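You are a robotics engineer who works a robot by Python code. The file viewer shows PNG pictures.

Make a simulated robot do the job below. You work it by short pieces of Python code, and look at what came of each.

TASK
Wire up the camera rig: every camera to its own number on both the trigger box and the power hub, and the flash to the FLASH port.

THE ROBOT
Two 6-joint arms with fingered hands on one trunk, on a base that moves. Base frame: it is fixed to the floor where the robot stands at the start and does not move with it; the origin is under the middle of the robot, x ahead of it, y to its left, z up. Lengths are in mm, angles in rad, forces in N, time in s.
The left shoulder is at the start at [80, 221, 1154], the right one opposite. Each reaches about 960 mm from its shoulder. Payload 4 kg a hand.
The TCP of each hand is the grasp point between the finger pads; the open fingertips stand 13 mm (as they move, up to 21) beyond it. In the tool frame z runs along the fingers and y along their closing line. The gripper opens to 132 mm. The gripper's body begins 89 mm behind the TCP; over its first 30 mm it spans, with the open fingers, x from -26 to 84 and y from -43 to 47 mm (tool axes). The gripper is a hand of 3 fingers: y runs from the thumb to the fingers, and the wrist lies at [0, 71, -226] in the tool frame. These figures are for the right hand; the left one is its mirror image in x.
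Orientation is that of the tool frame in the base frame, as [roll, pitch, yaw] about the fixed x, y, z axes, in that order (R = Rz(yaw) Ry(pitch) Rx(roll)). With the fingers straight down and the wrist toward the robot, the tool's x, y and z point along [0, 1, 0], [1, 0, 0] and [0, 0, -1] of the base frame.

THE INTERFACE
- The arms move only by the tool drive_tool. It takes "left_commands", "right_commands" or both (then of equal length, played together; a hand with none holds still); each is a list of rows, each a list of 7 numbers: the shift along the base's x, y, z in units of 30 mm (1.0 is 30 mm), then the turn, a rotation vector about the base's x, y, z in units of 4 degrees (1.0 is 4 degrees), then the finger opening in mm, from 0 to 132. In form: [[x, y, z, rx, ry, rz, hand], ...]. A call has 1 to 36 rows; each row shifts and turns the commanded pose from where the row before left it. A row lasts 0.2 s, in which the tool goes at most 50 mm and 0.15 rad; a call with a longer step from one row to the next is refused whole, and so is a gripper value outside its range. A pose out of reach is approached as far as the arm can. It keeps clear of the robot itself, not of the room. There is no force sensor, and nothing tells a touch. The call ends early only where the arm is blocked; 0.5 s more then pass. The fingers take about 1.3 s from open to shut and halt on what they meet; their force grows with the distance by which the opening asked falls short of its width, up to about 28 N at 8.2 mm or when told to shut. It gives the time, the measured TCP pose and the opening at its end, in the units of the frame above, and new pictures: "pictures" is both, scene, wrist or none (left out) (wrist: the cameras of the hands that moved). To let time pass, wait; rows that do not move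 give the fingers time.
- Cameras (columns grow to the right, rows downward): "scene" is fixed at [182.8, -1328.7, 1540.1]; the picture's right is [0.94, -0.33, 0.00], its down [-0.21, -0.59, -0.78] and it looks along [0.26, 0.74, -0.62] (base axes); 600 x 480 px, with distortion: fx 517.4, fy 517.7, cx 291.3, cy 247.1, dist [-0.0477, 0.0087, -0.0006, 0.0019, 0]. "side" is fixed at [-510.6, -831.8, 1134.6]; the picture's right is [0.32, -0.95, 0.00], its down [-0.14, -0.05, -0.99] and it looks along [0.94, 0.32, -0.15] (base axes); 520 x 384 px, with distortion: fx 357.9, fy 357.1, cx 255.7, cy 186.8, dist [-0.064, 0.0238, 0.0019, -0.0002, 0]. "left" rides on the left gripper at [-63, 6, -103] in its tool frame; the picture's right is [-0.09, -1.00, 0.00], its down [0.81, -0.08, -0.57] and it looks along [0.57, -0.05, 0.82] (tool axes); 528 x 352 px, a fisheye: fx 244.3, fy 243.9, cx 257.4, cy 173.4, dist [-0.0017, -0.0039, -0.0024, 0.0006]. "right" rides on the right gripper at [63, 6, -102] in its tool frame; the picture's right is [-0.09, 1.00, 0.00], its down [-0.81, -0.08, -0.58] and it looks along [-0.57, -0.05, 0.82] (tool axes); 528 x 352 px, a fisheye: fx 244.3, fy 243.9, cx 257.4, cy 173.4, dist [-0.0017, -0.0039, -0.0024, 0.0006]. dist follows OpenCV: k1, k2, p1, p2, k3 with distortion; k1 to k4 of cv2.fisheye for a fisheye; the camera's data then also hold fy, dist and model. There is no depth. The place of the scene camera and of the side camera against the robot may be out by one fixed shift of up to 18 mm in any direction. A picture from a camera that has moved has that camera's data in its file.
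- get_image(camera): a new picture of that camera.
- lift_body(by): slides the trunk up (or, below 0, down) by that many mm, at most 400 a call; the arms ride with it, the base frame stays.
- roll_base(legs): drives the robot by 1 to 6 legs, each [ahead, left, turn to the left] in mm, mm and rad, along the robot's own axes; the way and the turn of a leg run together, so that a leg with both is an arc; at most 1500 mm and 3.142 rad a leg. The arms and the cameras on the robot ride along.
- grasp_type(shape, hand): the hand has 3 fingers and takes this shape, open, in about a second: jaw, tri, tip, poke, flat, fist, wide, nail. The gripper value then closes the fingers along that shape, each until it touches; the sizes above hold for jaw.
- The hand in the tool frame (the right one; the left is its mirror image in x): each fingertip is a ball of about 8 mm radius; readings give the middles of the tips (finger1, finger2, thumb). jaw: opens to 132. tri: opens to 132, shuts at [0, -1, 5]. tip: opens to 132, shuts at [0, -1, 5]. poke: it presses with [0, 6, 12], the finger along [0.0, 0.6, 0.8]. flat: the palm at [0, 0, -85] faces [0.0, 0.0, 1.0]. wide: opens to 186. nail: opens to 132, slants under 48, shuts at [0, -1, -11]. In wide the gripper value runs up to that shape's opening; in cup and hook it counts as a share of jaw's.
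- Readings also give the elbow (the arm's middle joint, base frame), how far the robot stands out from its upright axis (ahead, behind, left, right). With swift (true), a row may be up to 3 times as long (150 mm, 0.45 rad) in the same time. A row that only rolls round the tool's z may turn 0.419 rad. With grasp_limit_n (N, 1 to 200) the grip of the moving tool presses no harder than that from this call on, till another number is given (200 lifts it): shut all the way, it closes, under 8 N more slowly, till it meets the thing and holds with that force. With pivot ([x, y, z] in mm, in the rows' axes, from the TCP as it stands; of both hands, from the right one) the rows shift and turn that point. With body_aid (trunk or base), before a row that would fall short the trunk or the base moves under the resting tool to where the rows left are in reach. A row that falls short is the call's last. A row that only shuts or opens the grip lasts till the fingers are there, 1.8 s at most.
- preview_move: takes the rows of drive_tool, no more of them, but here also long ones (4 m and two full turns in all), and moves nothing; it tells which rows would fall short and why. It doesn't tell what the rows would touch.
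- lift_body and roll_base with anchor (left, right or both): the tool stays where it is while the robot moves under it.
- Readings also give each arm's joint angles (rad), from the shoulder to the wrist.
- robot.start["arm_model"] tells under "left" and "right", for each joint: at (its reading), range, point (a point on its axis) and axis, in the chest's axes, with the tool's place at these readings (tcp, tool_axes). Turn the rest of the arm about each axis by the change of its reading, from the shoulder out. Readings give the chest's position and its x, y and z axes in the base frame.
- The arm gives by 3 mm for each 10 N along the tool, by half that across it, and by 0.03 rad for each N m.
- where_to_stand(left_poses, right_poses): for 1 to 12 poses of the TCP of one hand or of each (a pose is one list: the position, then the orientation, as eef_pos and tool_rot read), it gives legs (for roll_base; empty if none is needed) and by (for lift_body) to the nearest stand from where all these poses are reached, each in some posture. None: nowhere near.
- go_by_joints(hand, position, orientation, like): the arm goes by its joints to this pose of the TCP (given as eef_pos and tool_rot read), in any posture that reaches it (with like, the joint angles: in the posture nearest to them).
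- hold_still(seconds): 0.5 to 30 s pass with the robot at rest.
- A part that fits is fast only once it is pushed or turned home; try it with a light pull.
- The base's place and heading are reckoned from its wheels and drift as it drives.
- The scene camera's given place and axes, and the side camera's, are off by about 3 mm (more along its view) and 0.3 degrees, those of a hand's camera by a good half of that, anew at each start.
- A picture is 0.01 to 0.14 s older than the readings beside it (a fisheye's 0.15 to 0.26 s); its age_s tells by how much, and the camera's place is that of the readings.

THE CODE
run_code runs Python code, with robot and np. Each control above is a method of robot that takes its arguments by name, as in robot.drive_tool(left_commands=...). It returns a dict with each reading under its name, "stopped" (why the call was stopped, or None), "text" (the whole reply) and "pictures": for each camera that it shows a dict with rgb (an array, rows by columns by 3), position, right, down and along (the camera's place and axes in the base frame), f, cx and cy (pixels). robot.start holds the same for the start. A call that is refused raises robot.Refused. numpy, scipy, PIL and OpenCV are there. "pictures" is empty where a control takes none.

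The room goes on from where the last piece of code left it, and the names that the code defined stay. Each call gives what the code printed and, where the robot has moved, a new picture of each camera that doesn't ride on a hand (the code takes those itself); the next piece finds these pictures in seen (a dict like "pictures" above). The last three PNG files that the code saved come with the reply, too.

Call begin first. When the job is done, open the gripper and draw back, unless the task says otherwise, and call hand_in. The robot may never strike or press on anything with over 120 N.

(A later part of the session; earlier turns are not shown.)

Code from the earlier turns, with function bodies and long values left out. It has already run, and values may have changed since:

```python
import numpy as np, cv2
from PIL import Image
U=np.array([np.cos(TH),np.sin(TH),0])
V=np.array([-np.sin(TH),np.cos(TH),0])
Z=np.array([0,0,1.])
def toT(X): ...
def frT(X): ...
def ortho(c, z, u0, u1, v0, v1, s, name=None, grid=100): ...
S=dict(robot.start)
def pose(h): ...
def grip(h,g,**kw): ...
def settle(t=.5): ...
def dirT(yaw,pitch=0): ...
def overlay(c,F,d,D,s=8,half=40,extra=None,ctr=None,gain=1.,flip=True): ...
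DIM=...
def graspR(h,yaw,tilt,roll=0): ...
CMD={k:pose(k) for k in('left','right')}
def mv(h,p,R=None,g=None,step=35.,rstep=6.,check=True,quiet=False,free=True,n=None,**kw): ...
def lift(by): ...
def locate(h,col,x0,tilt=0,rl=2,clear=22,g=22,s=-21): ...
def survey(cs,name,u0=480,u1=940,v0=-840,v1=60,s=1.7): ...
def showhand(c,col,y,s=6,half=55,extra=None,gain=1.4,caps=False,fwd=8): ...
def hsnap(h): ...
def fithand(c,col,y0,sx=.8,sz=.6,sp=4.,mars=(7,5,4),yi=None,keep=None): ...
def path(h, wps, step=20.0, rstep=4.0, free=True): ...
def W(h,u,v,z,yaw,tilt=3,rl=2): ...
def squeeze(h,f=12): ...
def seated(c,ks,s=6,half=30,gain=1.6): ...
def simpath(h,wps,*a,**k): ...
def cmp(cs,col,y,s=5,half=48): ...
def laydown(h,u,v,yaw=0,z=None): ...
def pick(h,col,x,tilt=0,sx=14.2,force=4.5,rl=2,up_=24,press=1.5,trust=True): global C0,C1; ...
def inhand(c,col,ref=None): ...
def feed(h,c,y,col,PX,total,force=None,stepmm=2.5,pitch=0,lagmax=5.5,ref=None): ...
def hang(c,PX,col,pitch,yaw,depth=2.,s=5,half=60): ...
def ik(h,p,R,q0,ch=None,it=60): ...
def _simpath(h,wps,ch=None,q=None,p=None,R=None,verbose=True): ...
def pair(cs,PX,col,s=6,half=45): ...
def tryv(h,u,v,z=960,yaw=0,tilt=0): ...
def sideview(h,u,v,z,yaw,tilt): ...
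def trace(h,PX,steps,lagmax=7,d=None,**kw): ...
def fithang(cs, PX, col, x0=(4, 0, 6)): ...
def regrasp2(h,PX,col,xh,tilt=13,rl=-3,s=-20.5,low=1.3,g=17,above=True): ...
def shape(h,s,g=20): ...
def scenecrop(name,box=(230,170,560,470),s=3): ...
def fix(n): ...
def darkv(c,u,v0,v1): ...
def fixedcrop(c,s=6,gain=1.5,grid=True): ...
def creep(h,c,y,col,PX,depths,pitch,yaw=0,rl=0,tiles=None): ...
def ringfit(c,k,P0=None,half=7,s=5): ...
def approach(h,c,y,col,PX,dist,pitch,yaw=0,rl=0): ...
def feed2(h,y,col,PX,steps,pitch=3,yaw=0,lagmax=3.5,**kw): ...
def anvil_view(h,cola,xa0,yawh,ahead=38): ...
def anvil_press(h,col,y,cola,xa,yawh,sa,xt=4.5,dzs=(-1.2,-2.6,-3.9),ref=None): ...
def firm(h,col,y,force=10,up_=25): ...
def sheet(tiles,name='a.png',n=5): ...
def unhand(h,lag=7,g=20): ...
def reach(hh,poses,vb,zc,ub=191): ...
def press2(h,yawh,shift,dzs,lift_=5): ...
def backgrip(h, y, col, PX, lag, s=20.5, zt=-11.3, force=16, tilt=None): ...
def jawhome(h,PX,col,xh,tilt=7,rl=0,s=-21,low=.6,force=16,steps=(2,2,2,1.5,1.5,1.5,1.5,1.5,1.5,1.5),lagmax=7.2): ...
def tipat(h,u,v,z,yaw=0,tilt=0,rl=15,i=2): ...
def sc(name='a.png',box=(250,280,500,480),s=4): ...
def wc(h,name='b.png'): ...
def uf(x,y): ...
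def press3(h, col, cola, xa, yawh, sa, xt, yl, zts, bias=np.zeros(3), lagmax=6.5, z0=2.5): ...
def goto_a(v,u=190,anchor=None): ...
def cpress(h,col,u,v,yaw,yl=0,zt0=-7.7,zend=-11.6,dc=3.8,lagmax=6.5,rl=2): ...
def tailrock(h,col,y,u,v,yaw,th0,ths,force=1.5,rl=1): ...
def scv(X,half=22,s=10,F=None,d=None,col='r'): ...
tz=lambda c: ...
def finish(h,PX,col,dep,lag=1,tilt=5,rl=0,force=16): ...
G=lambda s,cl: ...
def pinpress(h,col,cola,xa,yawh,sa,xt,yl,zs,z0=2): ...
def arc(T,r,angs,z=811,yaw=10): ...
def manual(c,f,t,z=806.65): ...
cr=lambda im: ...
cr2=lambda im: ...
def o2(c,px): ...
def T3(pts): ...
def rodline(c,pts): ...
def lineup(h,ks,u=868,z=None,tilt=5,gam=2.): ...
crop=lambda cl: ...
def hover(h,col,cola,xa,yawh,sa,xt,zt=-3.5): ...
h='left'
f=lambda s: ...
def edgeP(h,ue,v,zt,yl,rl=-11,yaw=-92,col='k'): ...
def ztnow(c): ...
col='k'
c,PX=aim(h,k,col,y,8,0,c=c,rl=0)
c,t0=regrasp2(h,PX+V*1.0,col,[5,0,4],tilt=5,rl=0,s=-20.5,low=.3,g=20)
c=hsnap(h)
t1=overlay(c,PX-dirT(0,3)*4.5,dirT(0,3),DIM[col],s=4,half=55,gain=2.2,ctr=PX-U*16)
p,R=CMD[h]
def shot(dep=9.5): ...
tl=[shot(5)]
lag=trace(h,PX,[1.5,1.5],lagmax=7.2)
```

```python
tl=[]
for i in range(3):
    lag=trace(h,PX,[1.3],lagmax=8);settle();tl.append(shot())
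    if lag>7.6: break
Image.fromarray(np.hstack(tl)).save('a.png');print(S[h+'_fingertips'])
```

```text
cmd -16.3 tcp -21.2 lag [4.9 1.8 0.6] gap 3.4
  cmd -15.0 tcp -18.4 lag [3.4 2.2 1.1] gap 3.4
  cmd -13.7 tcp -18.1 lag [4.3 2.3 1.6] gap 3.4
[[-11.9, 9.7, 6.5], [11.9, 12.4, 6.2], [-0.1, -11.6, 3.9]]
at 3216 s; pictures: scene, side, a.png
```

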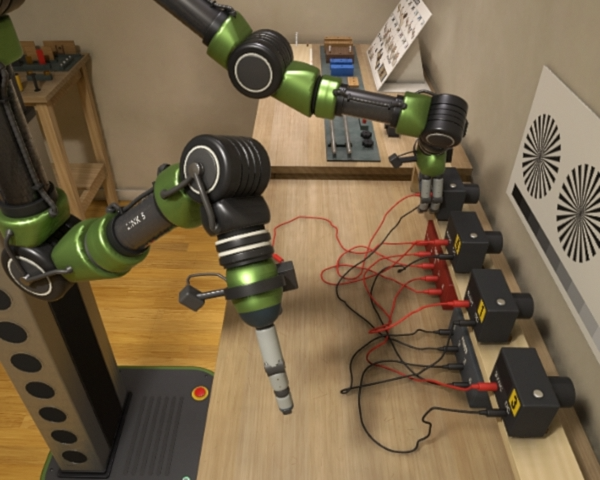

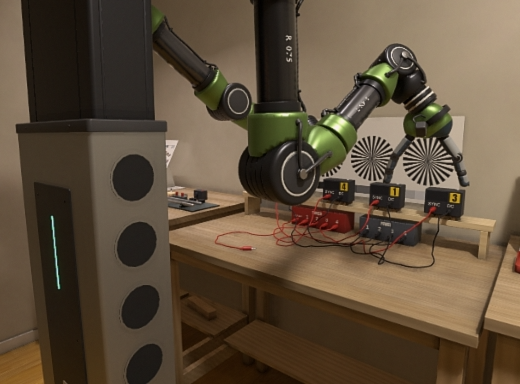

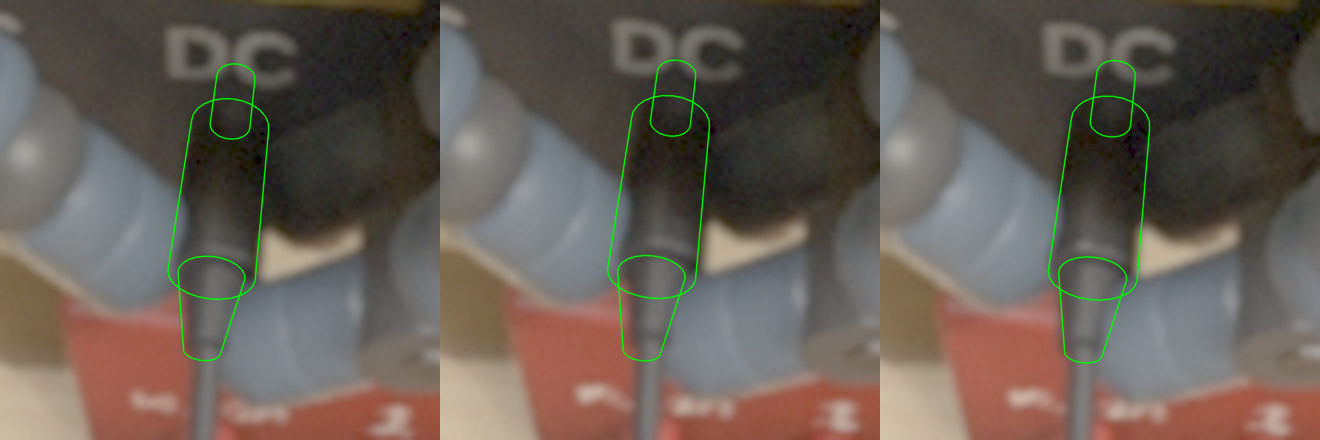

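```python
p,R=CMD[h];mv(h,p-V*.8,R,step=1.3,free=False,quiet=True,check=False)
lag=trace(h,PX,[1.3,1.3,1.3],lagmax=6.8);settle();t=shot()
unhand(h,lag);settle();c=wc(h)
Image.fromarray(np.hstack([cv2.resize(t,(360,360))]+seated(c,['D2'],gain=2.2)+[overlay(c,None,None,DIM[col],s=6,half=30,gain=2.4,ctr=PX-U*14)])).save('a.png')
```

```text
cmd -12.4 tcp -18.2 lag [ 5.8 -0.7  2.5] gap 3.4
  cmd -11.1 tcp -18.2 lag [ 7.1 -1.   2.2] gap 3.4
path end [ 872.13 -257.41  969.2 ] gap 20.3 t 3223.5
at 3224 s; pictures: scene, side, b.png, a.png
```

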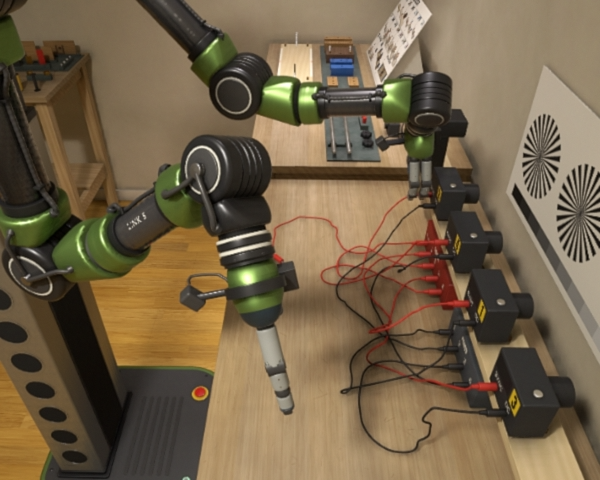

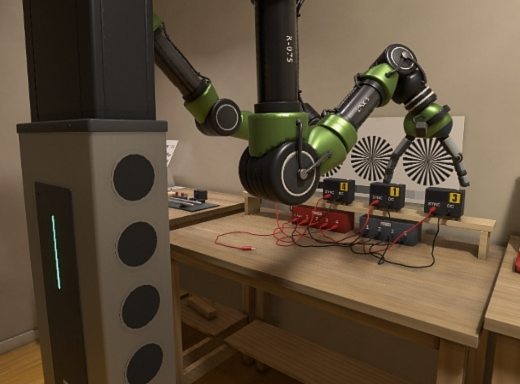

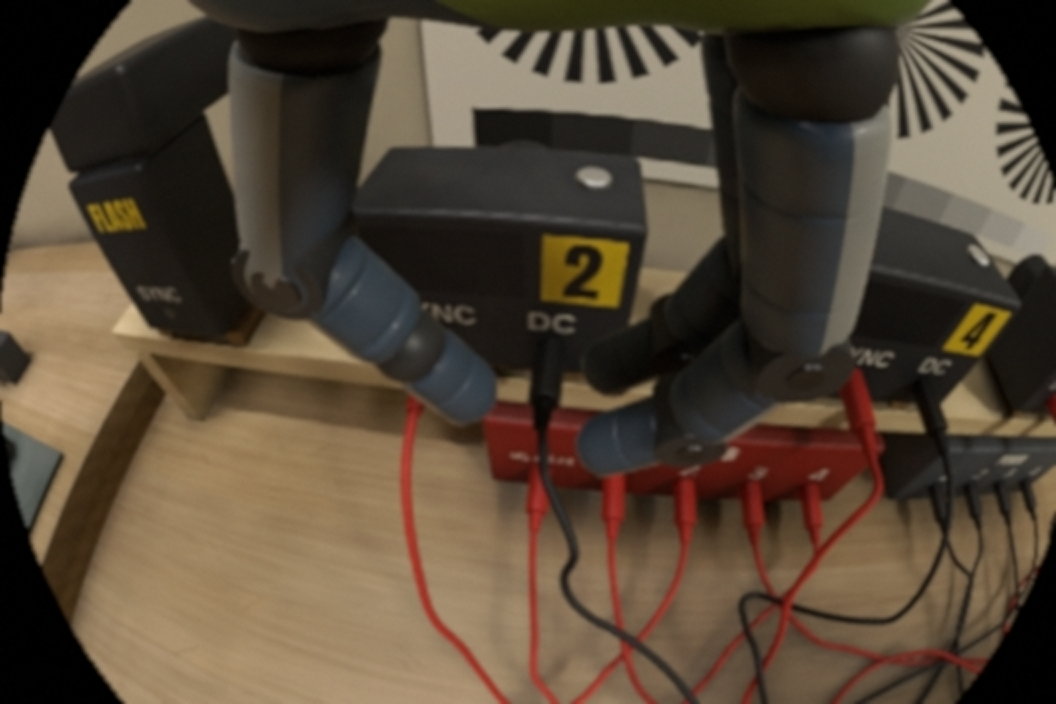

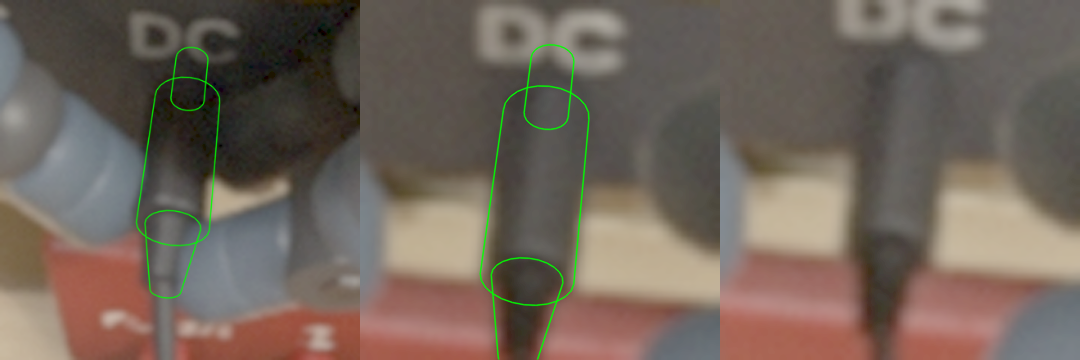

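```python
mv(h,*W(h,780,-250,950,0,3,0),quiet=True,step=15)
shape(h,'nail',22)
lift(-60)
mv(h,*W(h,650,-260,900,-30,0,0),quiet=True,step=20);settle();c=wc(h)
survey([c],'a.png',u0=470,u1=900,v0=-500,v1=50,s=2);print(toT(pose(h)[0]),S['chest position'])
```

```text
[ 650.89 -261.4   900.2 ] [40.1, -439.4, 1401.0]
at 3233 s; pictures: scene, side, b.png, a.png
```

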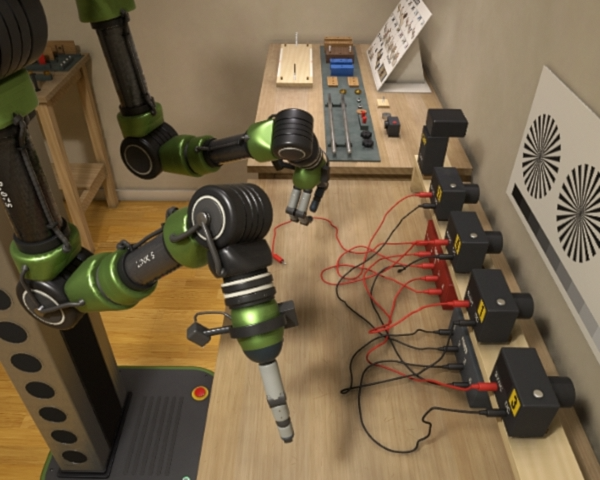

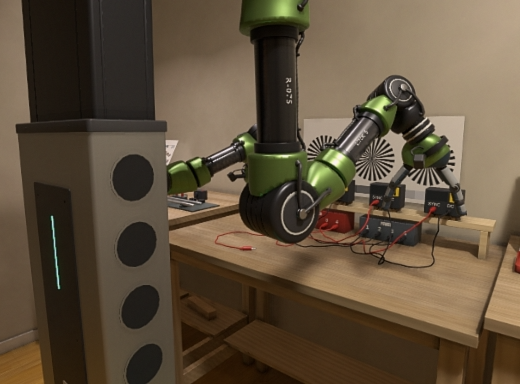

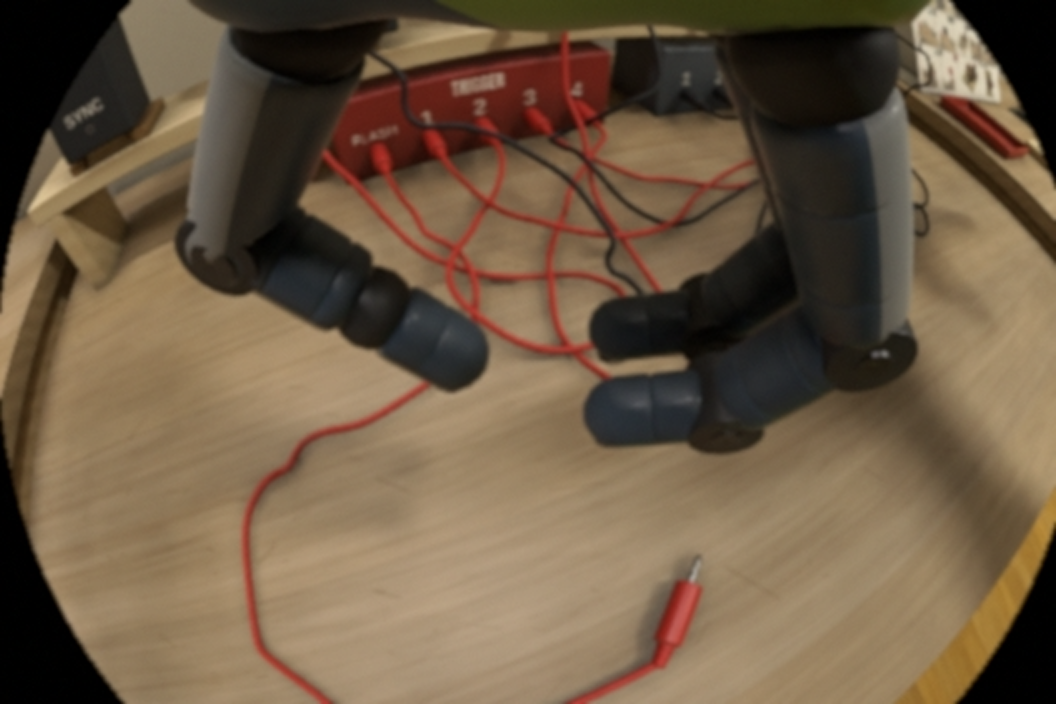

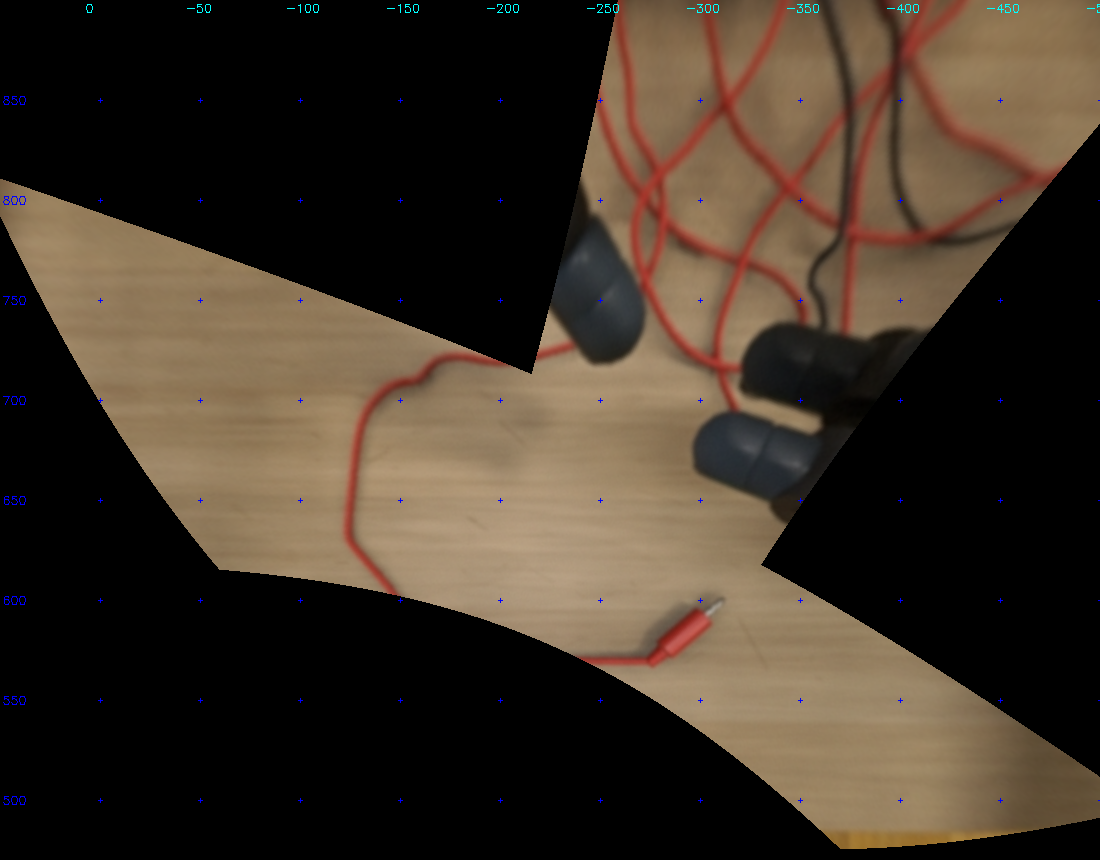

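```python
col='r';k='FS'
xm=manual(c,(691,585),(661,665))
x,t1=locate(h,col,[xm[0],xm[1],xm[3]],g=18,s=-15,clear=22)
x,t2=locate(h,col,[x[0],x[1],x[3]],g=18,s=-15,clear=14)
Image.fromarray(np.hstack([t1,t2])).save('a.png');c=wc(h)
```

```text
[ 591.49 -301.35  806.65  -48.55    0.  ] 34.87101430463693
plug [ 591.67 -299.49  806.66  -49.88   -0.06] 0.43
plug [ 592.03 -299.72  806.65  -49.51   -0.12] 0.43
at 3236 s; pictures: scene, side, a.png, b.png
```

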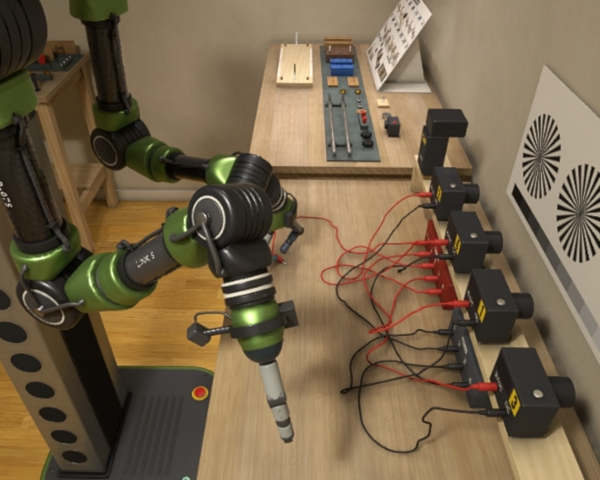

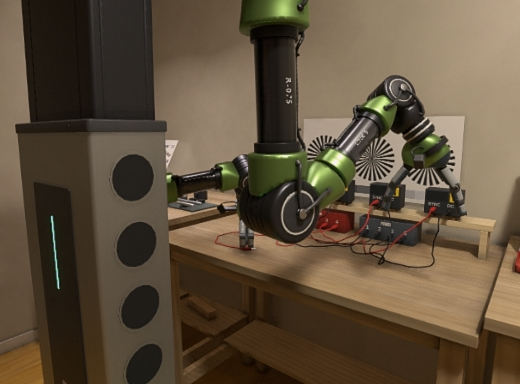

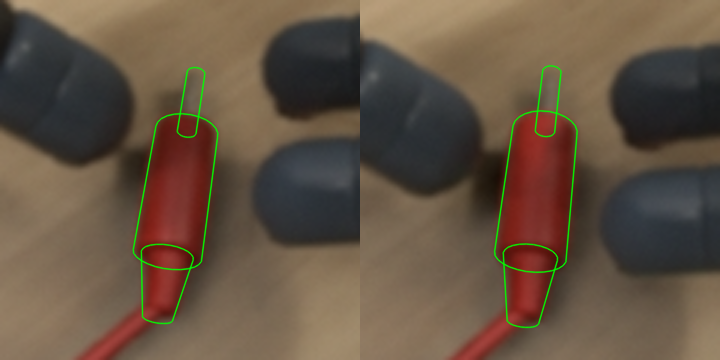

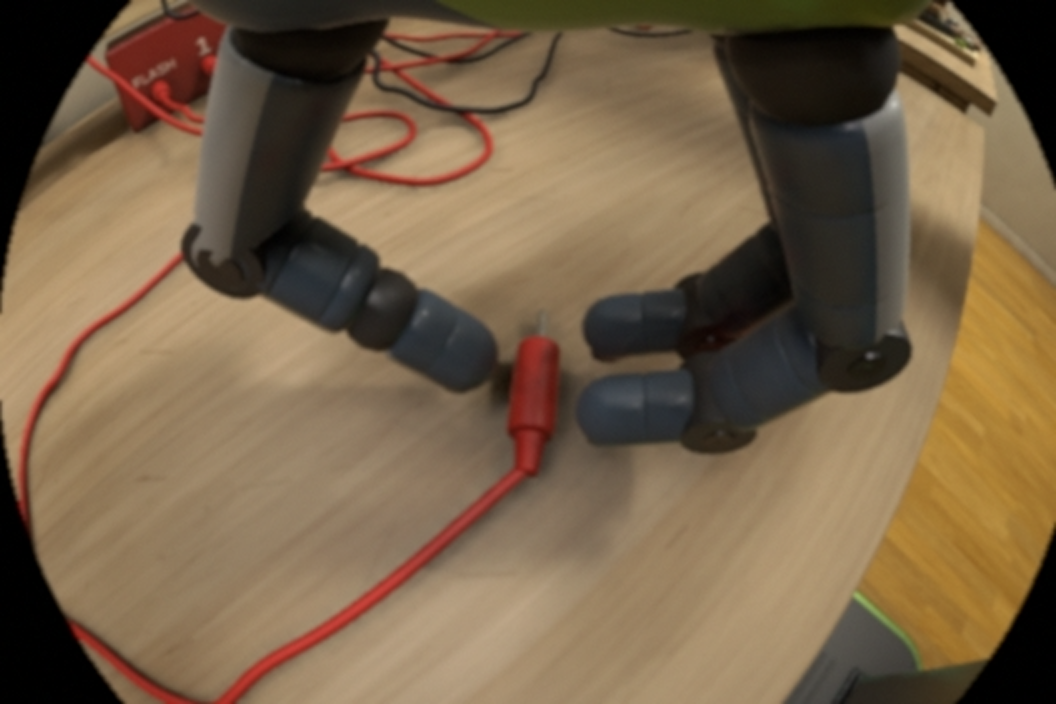

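```python
y=pick(h,col,x,sx=14);print(y,S[h+'_finger_gap'],toT(pose(h)[0]))
```

```text
left at [ 583.77 -290.59  798.1 ] err [ 1.95 -1.21  1.72] [0.19 0.14 0.15] gap 18.9 t 3238.1
[[-12.1, 17.3, -11.4], [11.9, 16.8, -11.4], [-0.5, -16.9, -13.0]]
before closing [14.45  0.85 -7.74  0.76  0.04] 0.44
in hand [14.46 -0.22 -7.08  0.67 -1.79] 0.48 8.6
[14.46 -0.22 -7.08  0.67 -1.79] 8.6 [ 582.85 -289.86  818.8 ]
at 3241 s; pictures: scene, side, a.png
```

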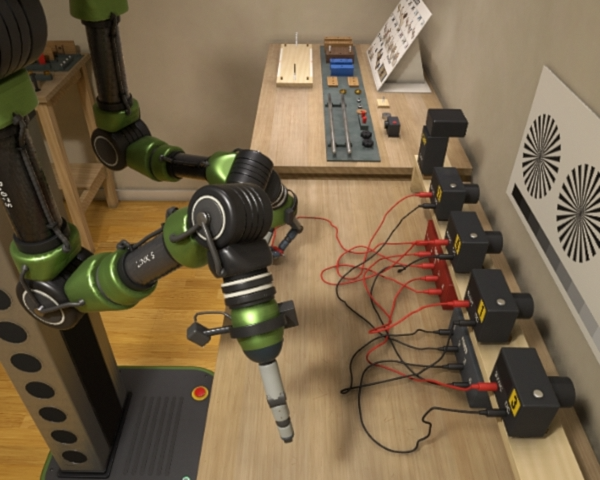

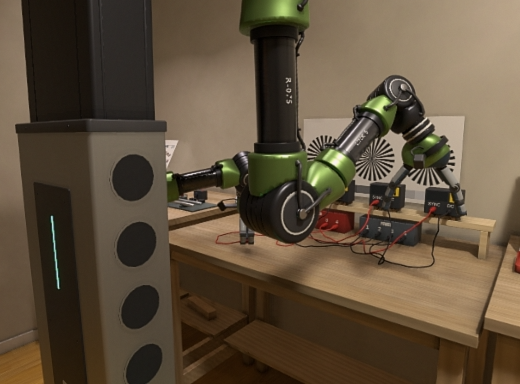

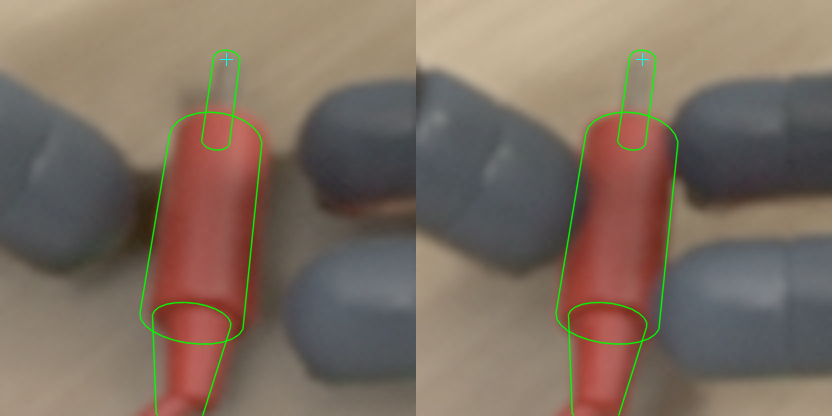

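```python
VE=-320.
p,R=edgeP(h,483.5,VE,8,-.3,col='r')
wps=[W(h,540,-305,820,-72,0,-4),(p+Z*3,R),(p,R)]
print(simpath(h,wps,verbose=True))
path(h,wps,step=8,rstep=2.5);settle();c=wc(h)
im=ortho(c,801.3,440,540,VE-110,VE+70,5,grid=10)
Image.fromarray(im).save('a.png')
y1,e=fithand(c,col,y,sx=.5,sz=1,sp=4);print(y1,e,S[h+'_finger_gap'])
```

```text
[ 540. -305.  820.] [-0.7  -0.37  2.06 -0.66 -1.28 -2.07] margin 0.51 err 0.000
[ 481.68 -319.94  817.9 ] [-0.96 -0.57  2.14 -0.78 -1.08 -2.01] margin 0.43 err 0.000
[ 481.68 -319.94  814.9 ] [-0.96 -0.57  2.13 -0.78 -1.08 -2.01] margin 0.43 err 0.000
(array([-0.96, -0.57,  0.  ,  2.13, -0.78, -1.08, -2.01]), np.float64(0.42631046623151647), np.float64(6.390715468517406e-05))
path end [ 482.61 -320.17  815.2 ] gap 8.6 t 3245.5
[14.53 -0.39 -6.31  0.84 -3.07] 0.5713093392635747 8.0
at 3246 s; pictures: scene, side, b.png, a.png
```

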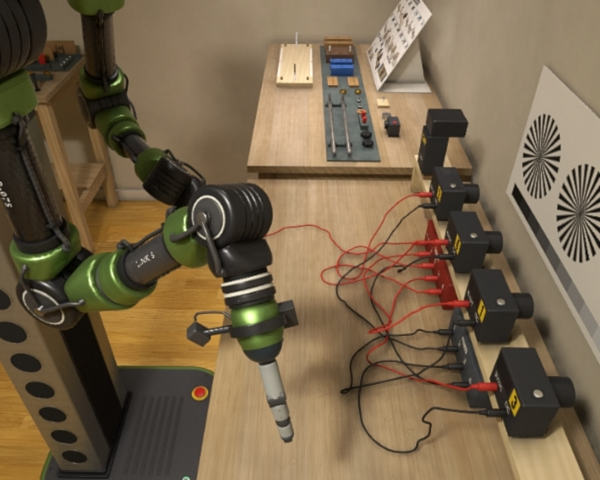

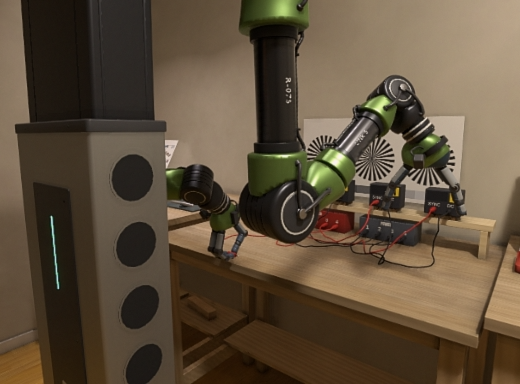

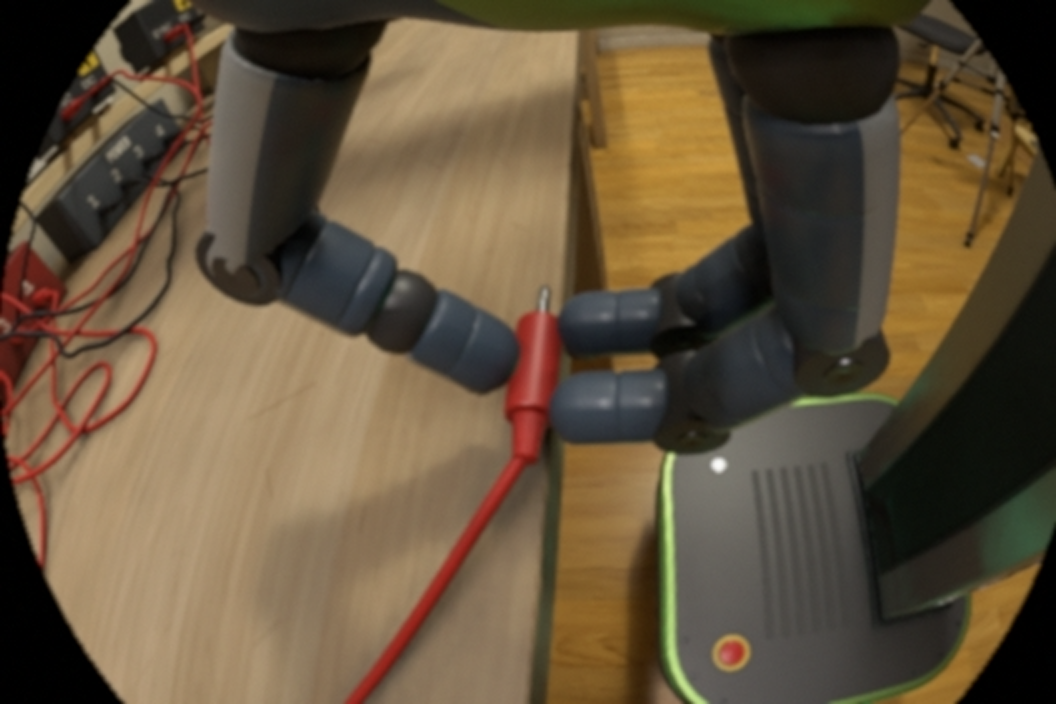

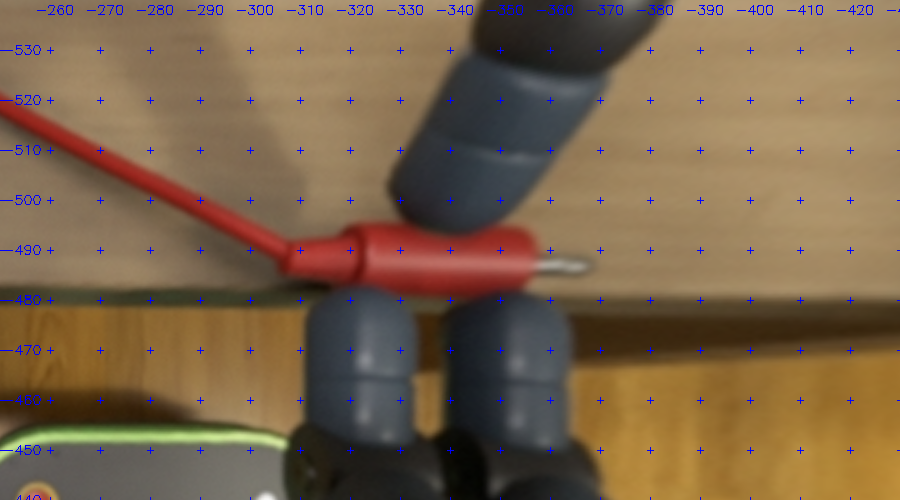

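```python
UE=483.6
EP=lambda zt:edgeP(h,UE,VE,zt,-.4,yaw=-90.5,col='r')
def ztnow(c): return (c['R'].T@(frT([UE,VE,801.3+5.8])-c['tcp']))
p,R=EP(-3.0)
mv(h,p,R,step=4,free=False,quiet=True);settle();c=hsnap(h)
e=(pose(h)[0]+c['tcp'])/2-p;print('err',toT(e));cor=-e*np.array([.7,.7,.6]);tiles=[fixedcrop(c,s=4)]
print(ztnow(c),S[h+'_finger_gap'])
for zt in (-5.5,-7,-8.2,-9.4):
    p,R=EP(zt)
    mv(h,p+cor,R,step=1.2,free=False,quiet=True,check=False,**({'grasp_limit_n':1.5} if zt<-6 else {}));settle(.5);c=hsnap(h);tiles.append(fixedcrop(c,s=4))
    lag=toT(c['tcp']-CMD[h][0]);print(zt,ztnow(c),lag,S[h+'_finger_gap'])
    if lag[2]>3.5 or S[h+'_finger_gap']<5: break
Image.fromarray(np.hstack(tiles)).save('a.png')
```

```text
err [ 0.62 -0.08  1.26]
[ 0.46  0.59 -1.87] 7.7
-5.5 [ 0.84  0.76 -6.2 ] [1.69 0.79 0.29] 7.9
-7 [ 0.77  0.34 -6.53] [1.05 0.72 1.35] 7.2
-8.2 [ 0.36 -0.17 -8.21] [0.64 0.31 0.78] 7.2
-9.4 [-0.83 -0.05 -9.19] [ 0.69 -0.88  1.02] 7.5
at 3253 s; pictures: scene, side, a.png
```

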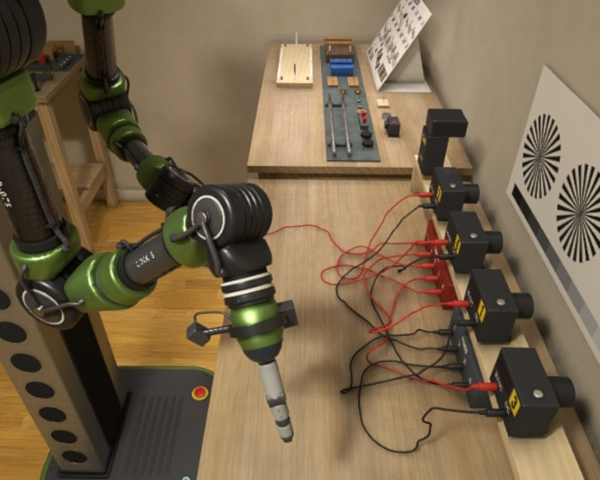

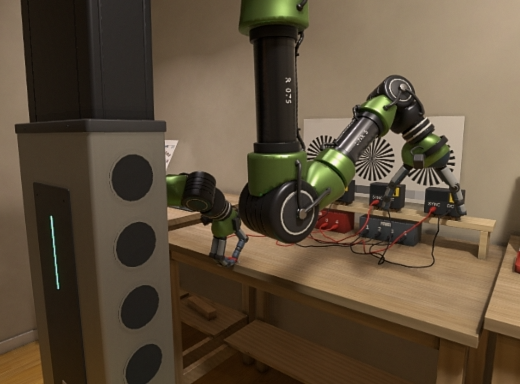

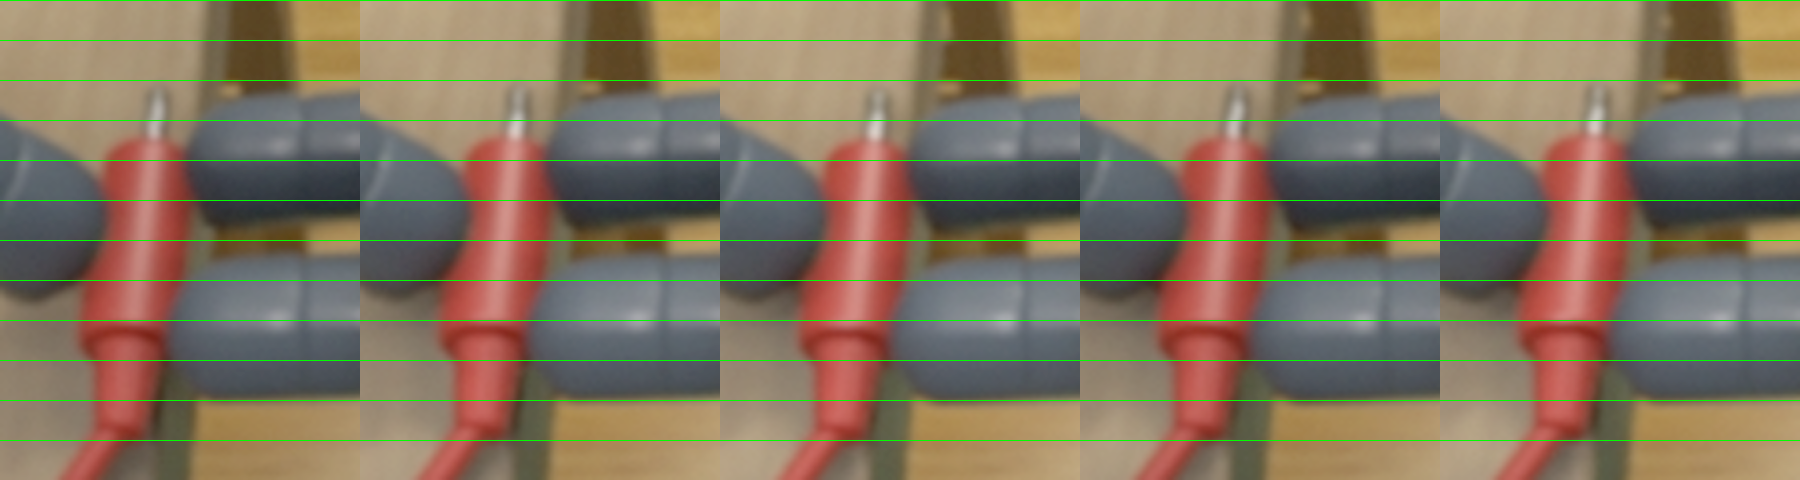

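```python
tiles=[]
for zt in (-10.4,-11.4,-12.4,-13.3,-14.2):
    p,R=EP(zt)
    mv(h,p+cor,R,step=1.2,free=False,quiet=True,check=False,grasp_limit_n=1.0);settle(.5);c=hsnap(h);tiles.append(fixedcrop(c,s=4))
    lag=toT(c['tcp']-CMD[h][0]);print(zt,ztnow(c),lag,S[h+'_finger_gap'])
    if lag[2]>4.2 or S[h+'_finger_gap']<5 or ztnow(c)[2]<-12.2: break
Image.fromarray(np.hstack(tiles)).save('a.png')
```

```text
-10.4 [-0.6   0.11 -9.57] [ 0.74 -0.66  1.67] 7.4
-11.4 [ -0.2    0.92 -10.22] [ 1.47 -0.27  2.16] 7.7
-12.4 [ -0.56   0.81 -10.92] [ 1.31 -0.63  2.44] 7.9
-13.3 [ -0.17   1.22 -11.63] [ 1.69 -0.24  2.69] 7.9
-14.2 [ -0.23   1.25 -11.96] [ 1.63 -0.29  3.27] 8.3
at 3258 s; pictures: scene, side, a.png
```

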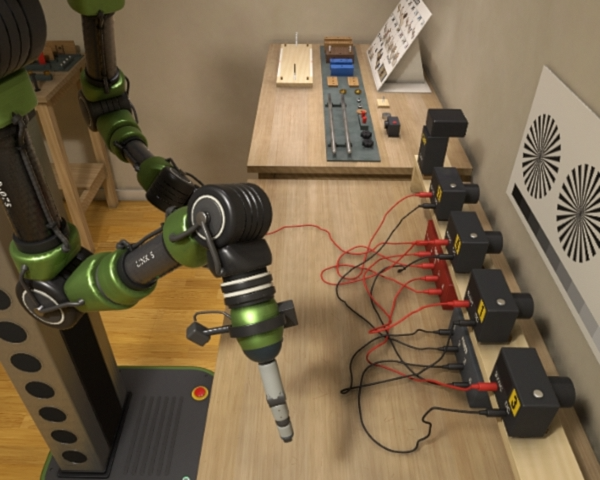

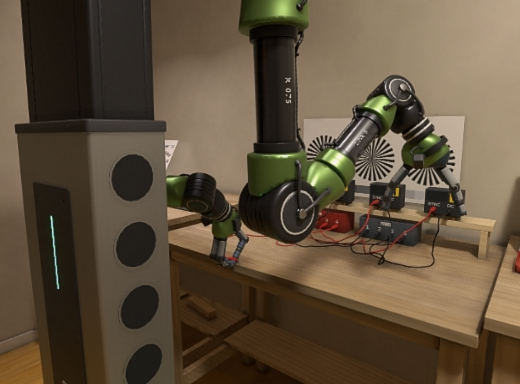

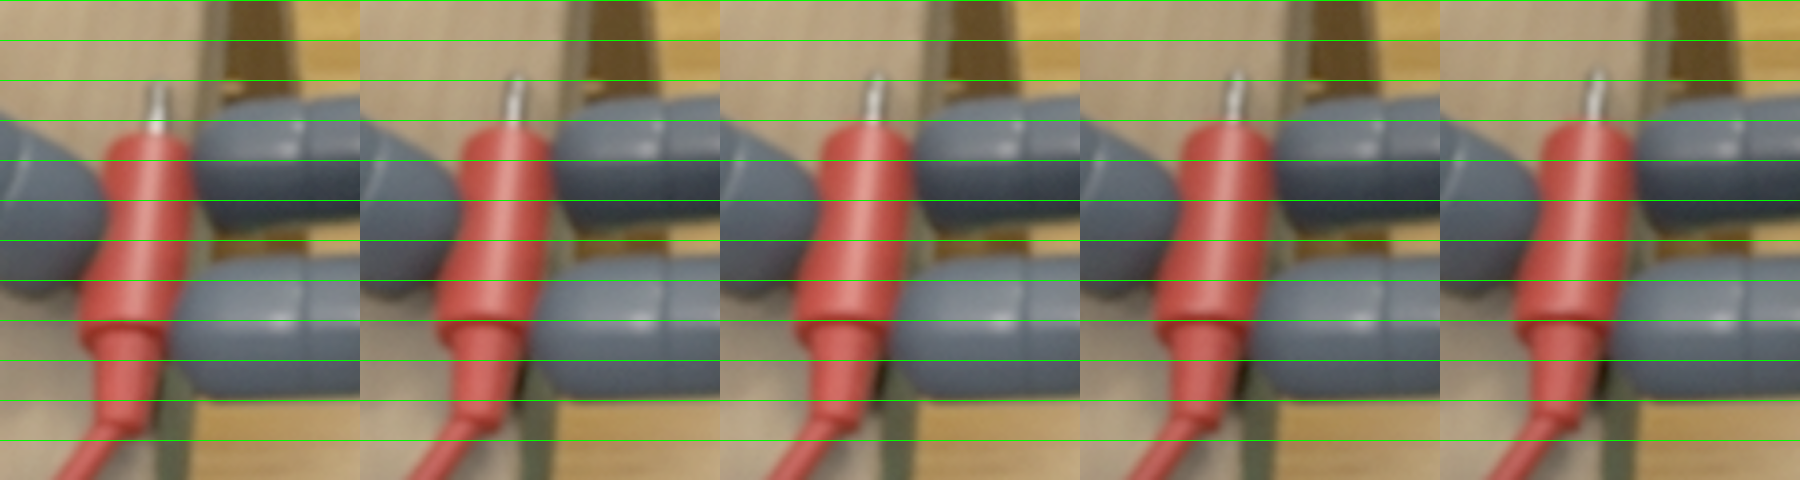

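```python
tiles=[]
for zt in (-15.1,-16.0,-16.8):
    p,R=EP(zt)
    mv(h,p+cor,R,step=1.2,free=False,quiet=True,check=False,grasp_limit_n=1.0);settle(.7);c=hsnap(h);tiles.append(fixedcrop(c,s=4))
    lag=toT(c['tcp']-CMD[h][0]);print(zt,ztnow(c),lag,S[h+'_finger_gap'],S[h+'_fingertips'])
    if lag[2]>4.6 or S[h+'_finger_gap']<5 or ztnow(c)[2]<-13.2: break
y1,e=fithand(c,col,[14.4,-.4,-10.5,0,0],sx=.4,sz=2,sp=4);print(y1,e)
Image.fromarray(np.hstack(tiles)).save('a.png')
```

```text
-15.1 [ -0.07   1.22 -12.02] [ 1.47 -0.14  4.1 ] 8.6 [[-12.3, 12.3, -11.6], [11.8, 11.9, -10.7], [-0.3, -13.1, -12.7]]
-16.0 [ -0.12   1.4  -12.27] [ 1.53 -0.19  4.77] 8.7 [[-11.8, 12.5, -10.2], [11.8, 11.9, -10.7], [-0.3, -13.1, -12.7]]
[ 14.13  -0.03 -10.02   0.87  -1.69] 0.5317934454838521
at 3261 s; pictures: scene, side, a.png
```

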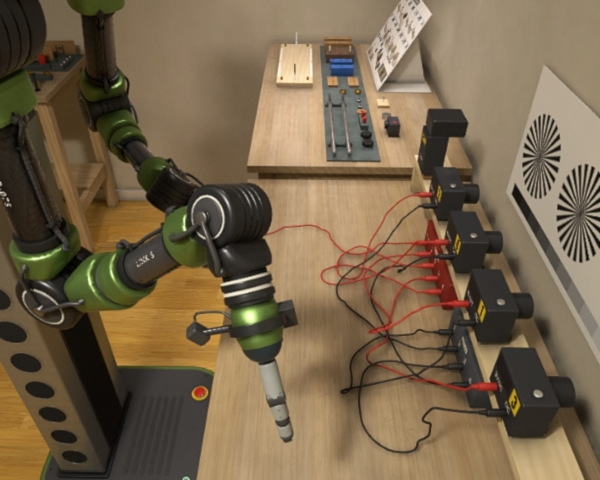

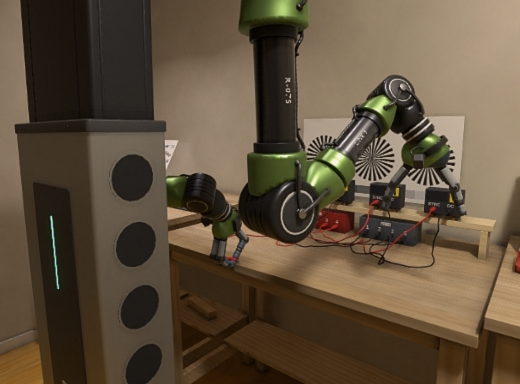

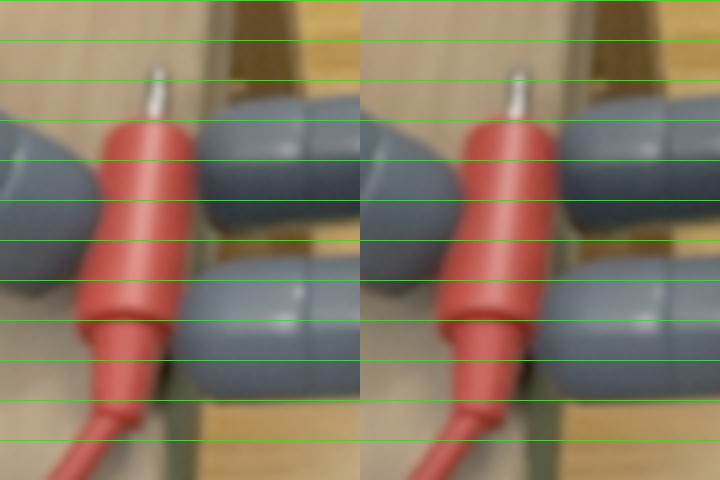

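```python
p0,R0=CMD[h];mv(h,p0+Z*2.5,R0,step=1.2,free=False,quiet=True,check=False)
grip(h,0,grasp_limit_n=3.5);grip(h,0,grasp_limit_n=6);print(S[h+'_finger_gap']);c=hsnap(h);tiles=[fixedcrop(c,s=4)]
p0,R0=CMD[h];mv(h,p0+Z*9,R0,step=2,free=False,quiet=True,check=False);settle();c=hsnap(h);tiles.append(fixedcrop(c,s=4));print(S[h+'_finger_gap'])
p0,R0=CMD[h]
path(h,[(p0+Z*15,R0),W(h,520,-310,830,-80,0,-5),W(h,570,-270,845,-50,0,0)],step=10,rstep=3);settle()
c=wc(h);tiles.append(fixedcrop(c,s=4))
y1,e=fithand(c,col,[14.3,-.2,-10,0,0],sx=.4,sz=2,sp=5);print(y1,e,S[h+'_finger_gap'])
Image.fromarray(np.hstack(tiles+[cv2.resize(showhand(c,col,y1,s=4,half=60,gain=1.7),(480,480))])).save('a.png')
```

```text
8.9
8.0
path end [ 571.02 -270.59  844.4 ] gap 7.8 t 3268.8
[15.32 -0.04 -7.83  0.67 -3.46] 0.33924439175237675 7.8
at 3269 s; pictures: scene, side, b.png, a.png
```

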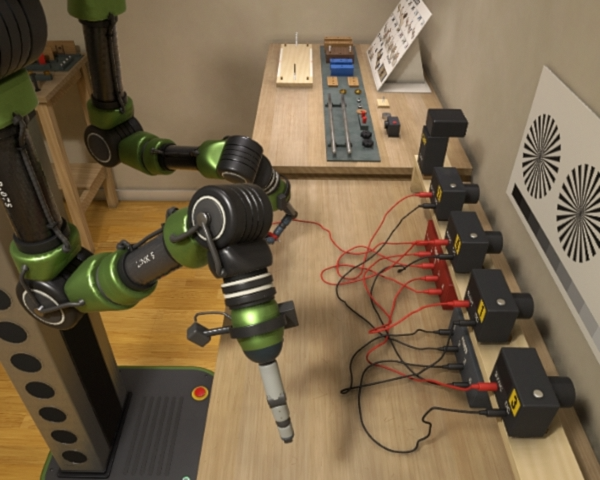

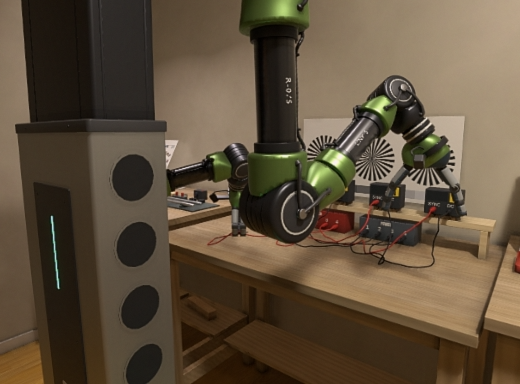

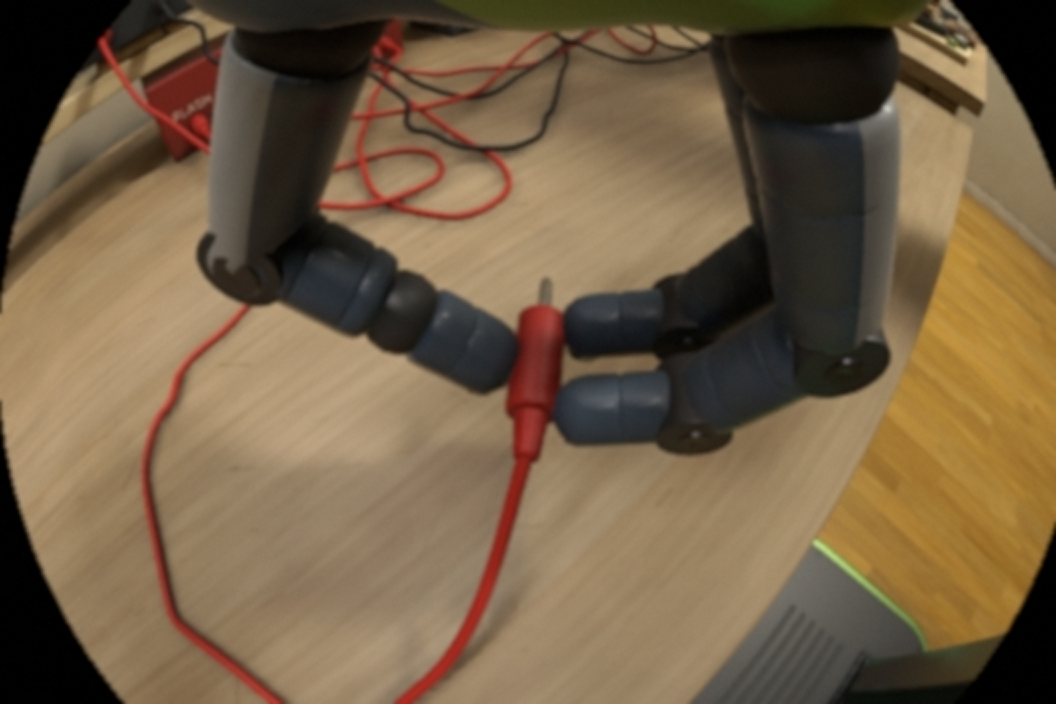

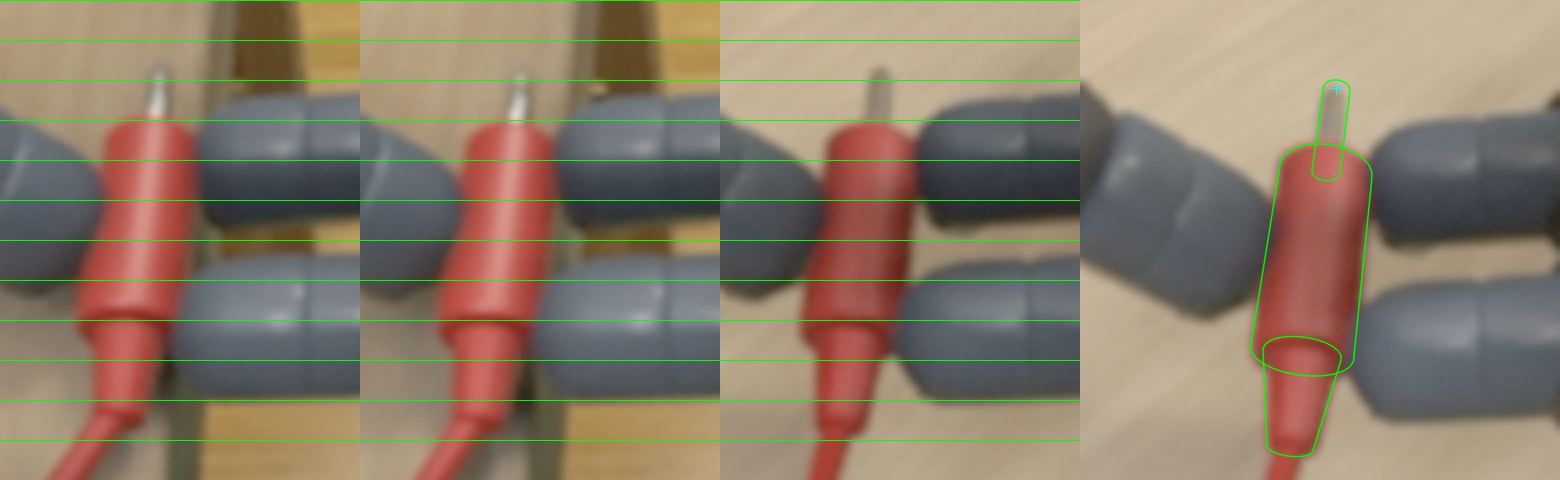

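```python
UE=482.4
def EP(zt):
    R=graspR(h,-90.3,3,-11);return frT([UE,VE,801.3+5.8])-R@np.array([0,-.1,zt]),R
p,R=EP(-4.)
path(h,[W(h,520,-305,828,-78,1,-5),(p+Z*14,R),(p+Z*4,R),(p,R)],step=9,rstep=3,free=False);settle();c=hsnap(h)
e=(pose(h)[0]+c['tcp'])/2-p;print('err',toT(e));cor=-e*np.array([.8,.8,.6]);tiles=[fixedcrop(c,s=4)]
print(ztnow(c),S[h+'_finger_gap'])
for zt in (-7.5,-9.2,-10.5,-11.7):
    p,R=EP(zt)
    mv(h,p+cor,R,step=1.2,free=False,quiet=True,check=False,**({'grasp_limit_n':1.0} if zt<-9 else {}));settle(.5);c=hsnap(h);tiles.append(fixedcrop(c,s=4))
    lag=toT(c['tcp']-CMD[h][0]);q=ztnow(c);print(zt,q,lag,S[h+'_finger_gap'])
    if q[1]>.5: cor=cor-U*(q[1]*.6)
    if lag[2]>3.5 or S[h+'_finger_gap']<5: break
Image.fromarray(np.hstack(tiles)).save('a.png')
```

```text
path end [ 483.8  -319.94  802.8 ] gap 7.7 t 3273.4
err [ 0.53  0.46 -0.81]
[ 0.73  0.34 -5.03] 7.7
-7.5 [-0.61  0.77 -8.62] [ 1.47 -0.33 -1.39] 7.7
-9.2 [ 0.33 -0.1  -9.51] [ 0.95  0.64 -0.81] 7.8
-10.5 [-0.1   0.16 -9.49] [0.95 0.28 0.56] 7.9
-11.7 [-0.18 -0.05 -9.54] [0.53 0.26 1.65] 7.9
at 3279 s; pictures: scene, side, a.png
```

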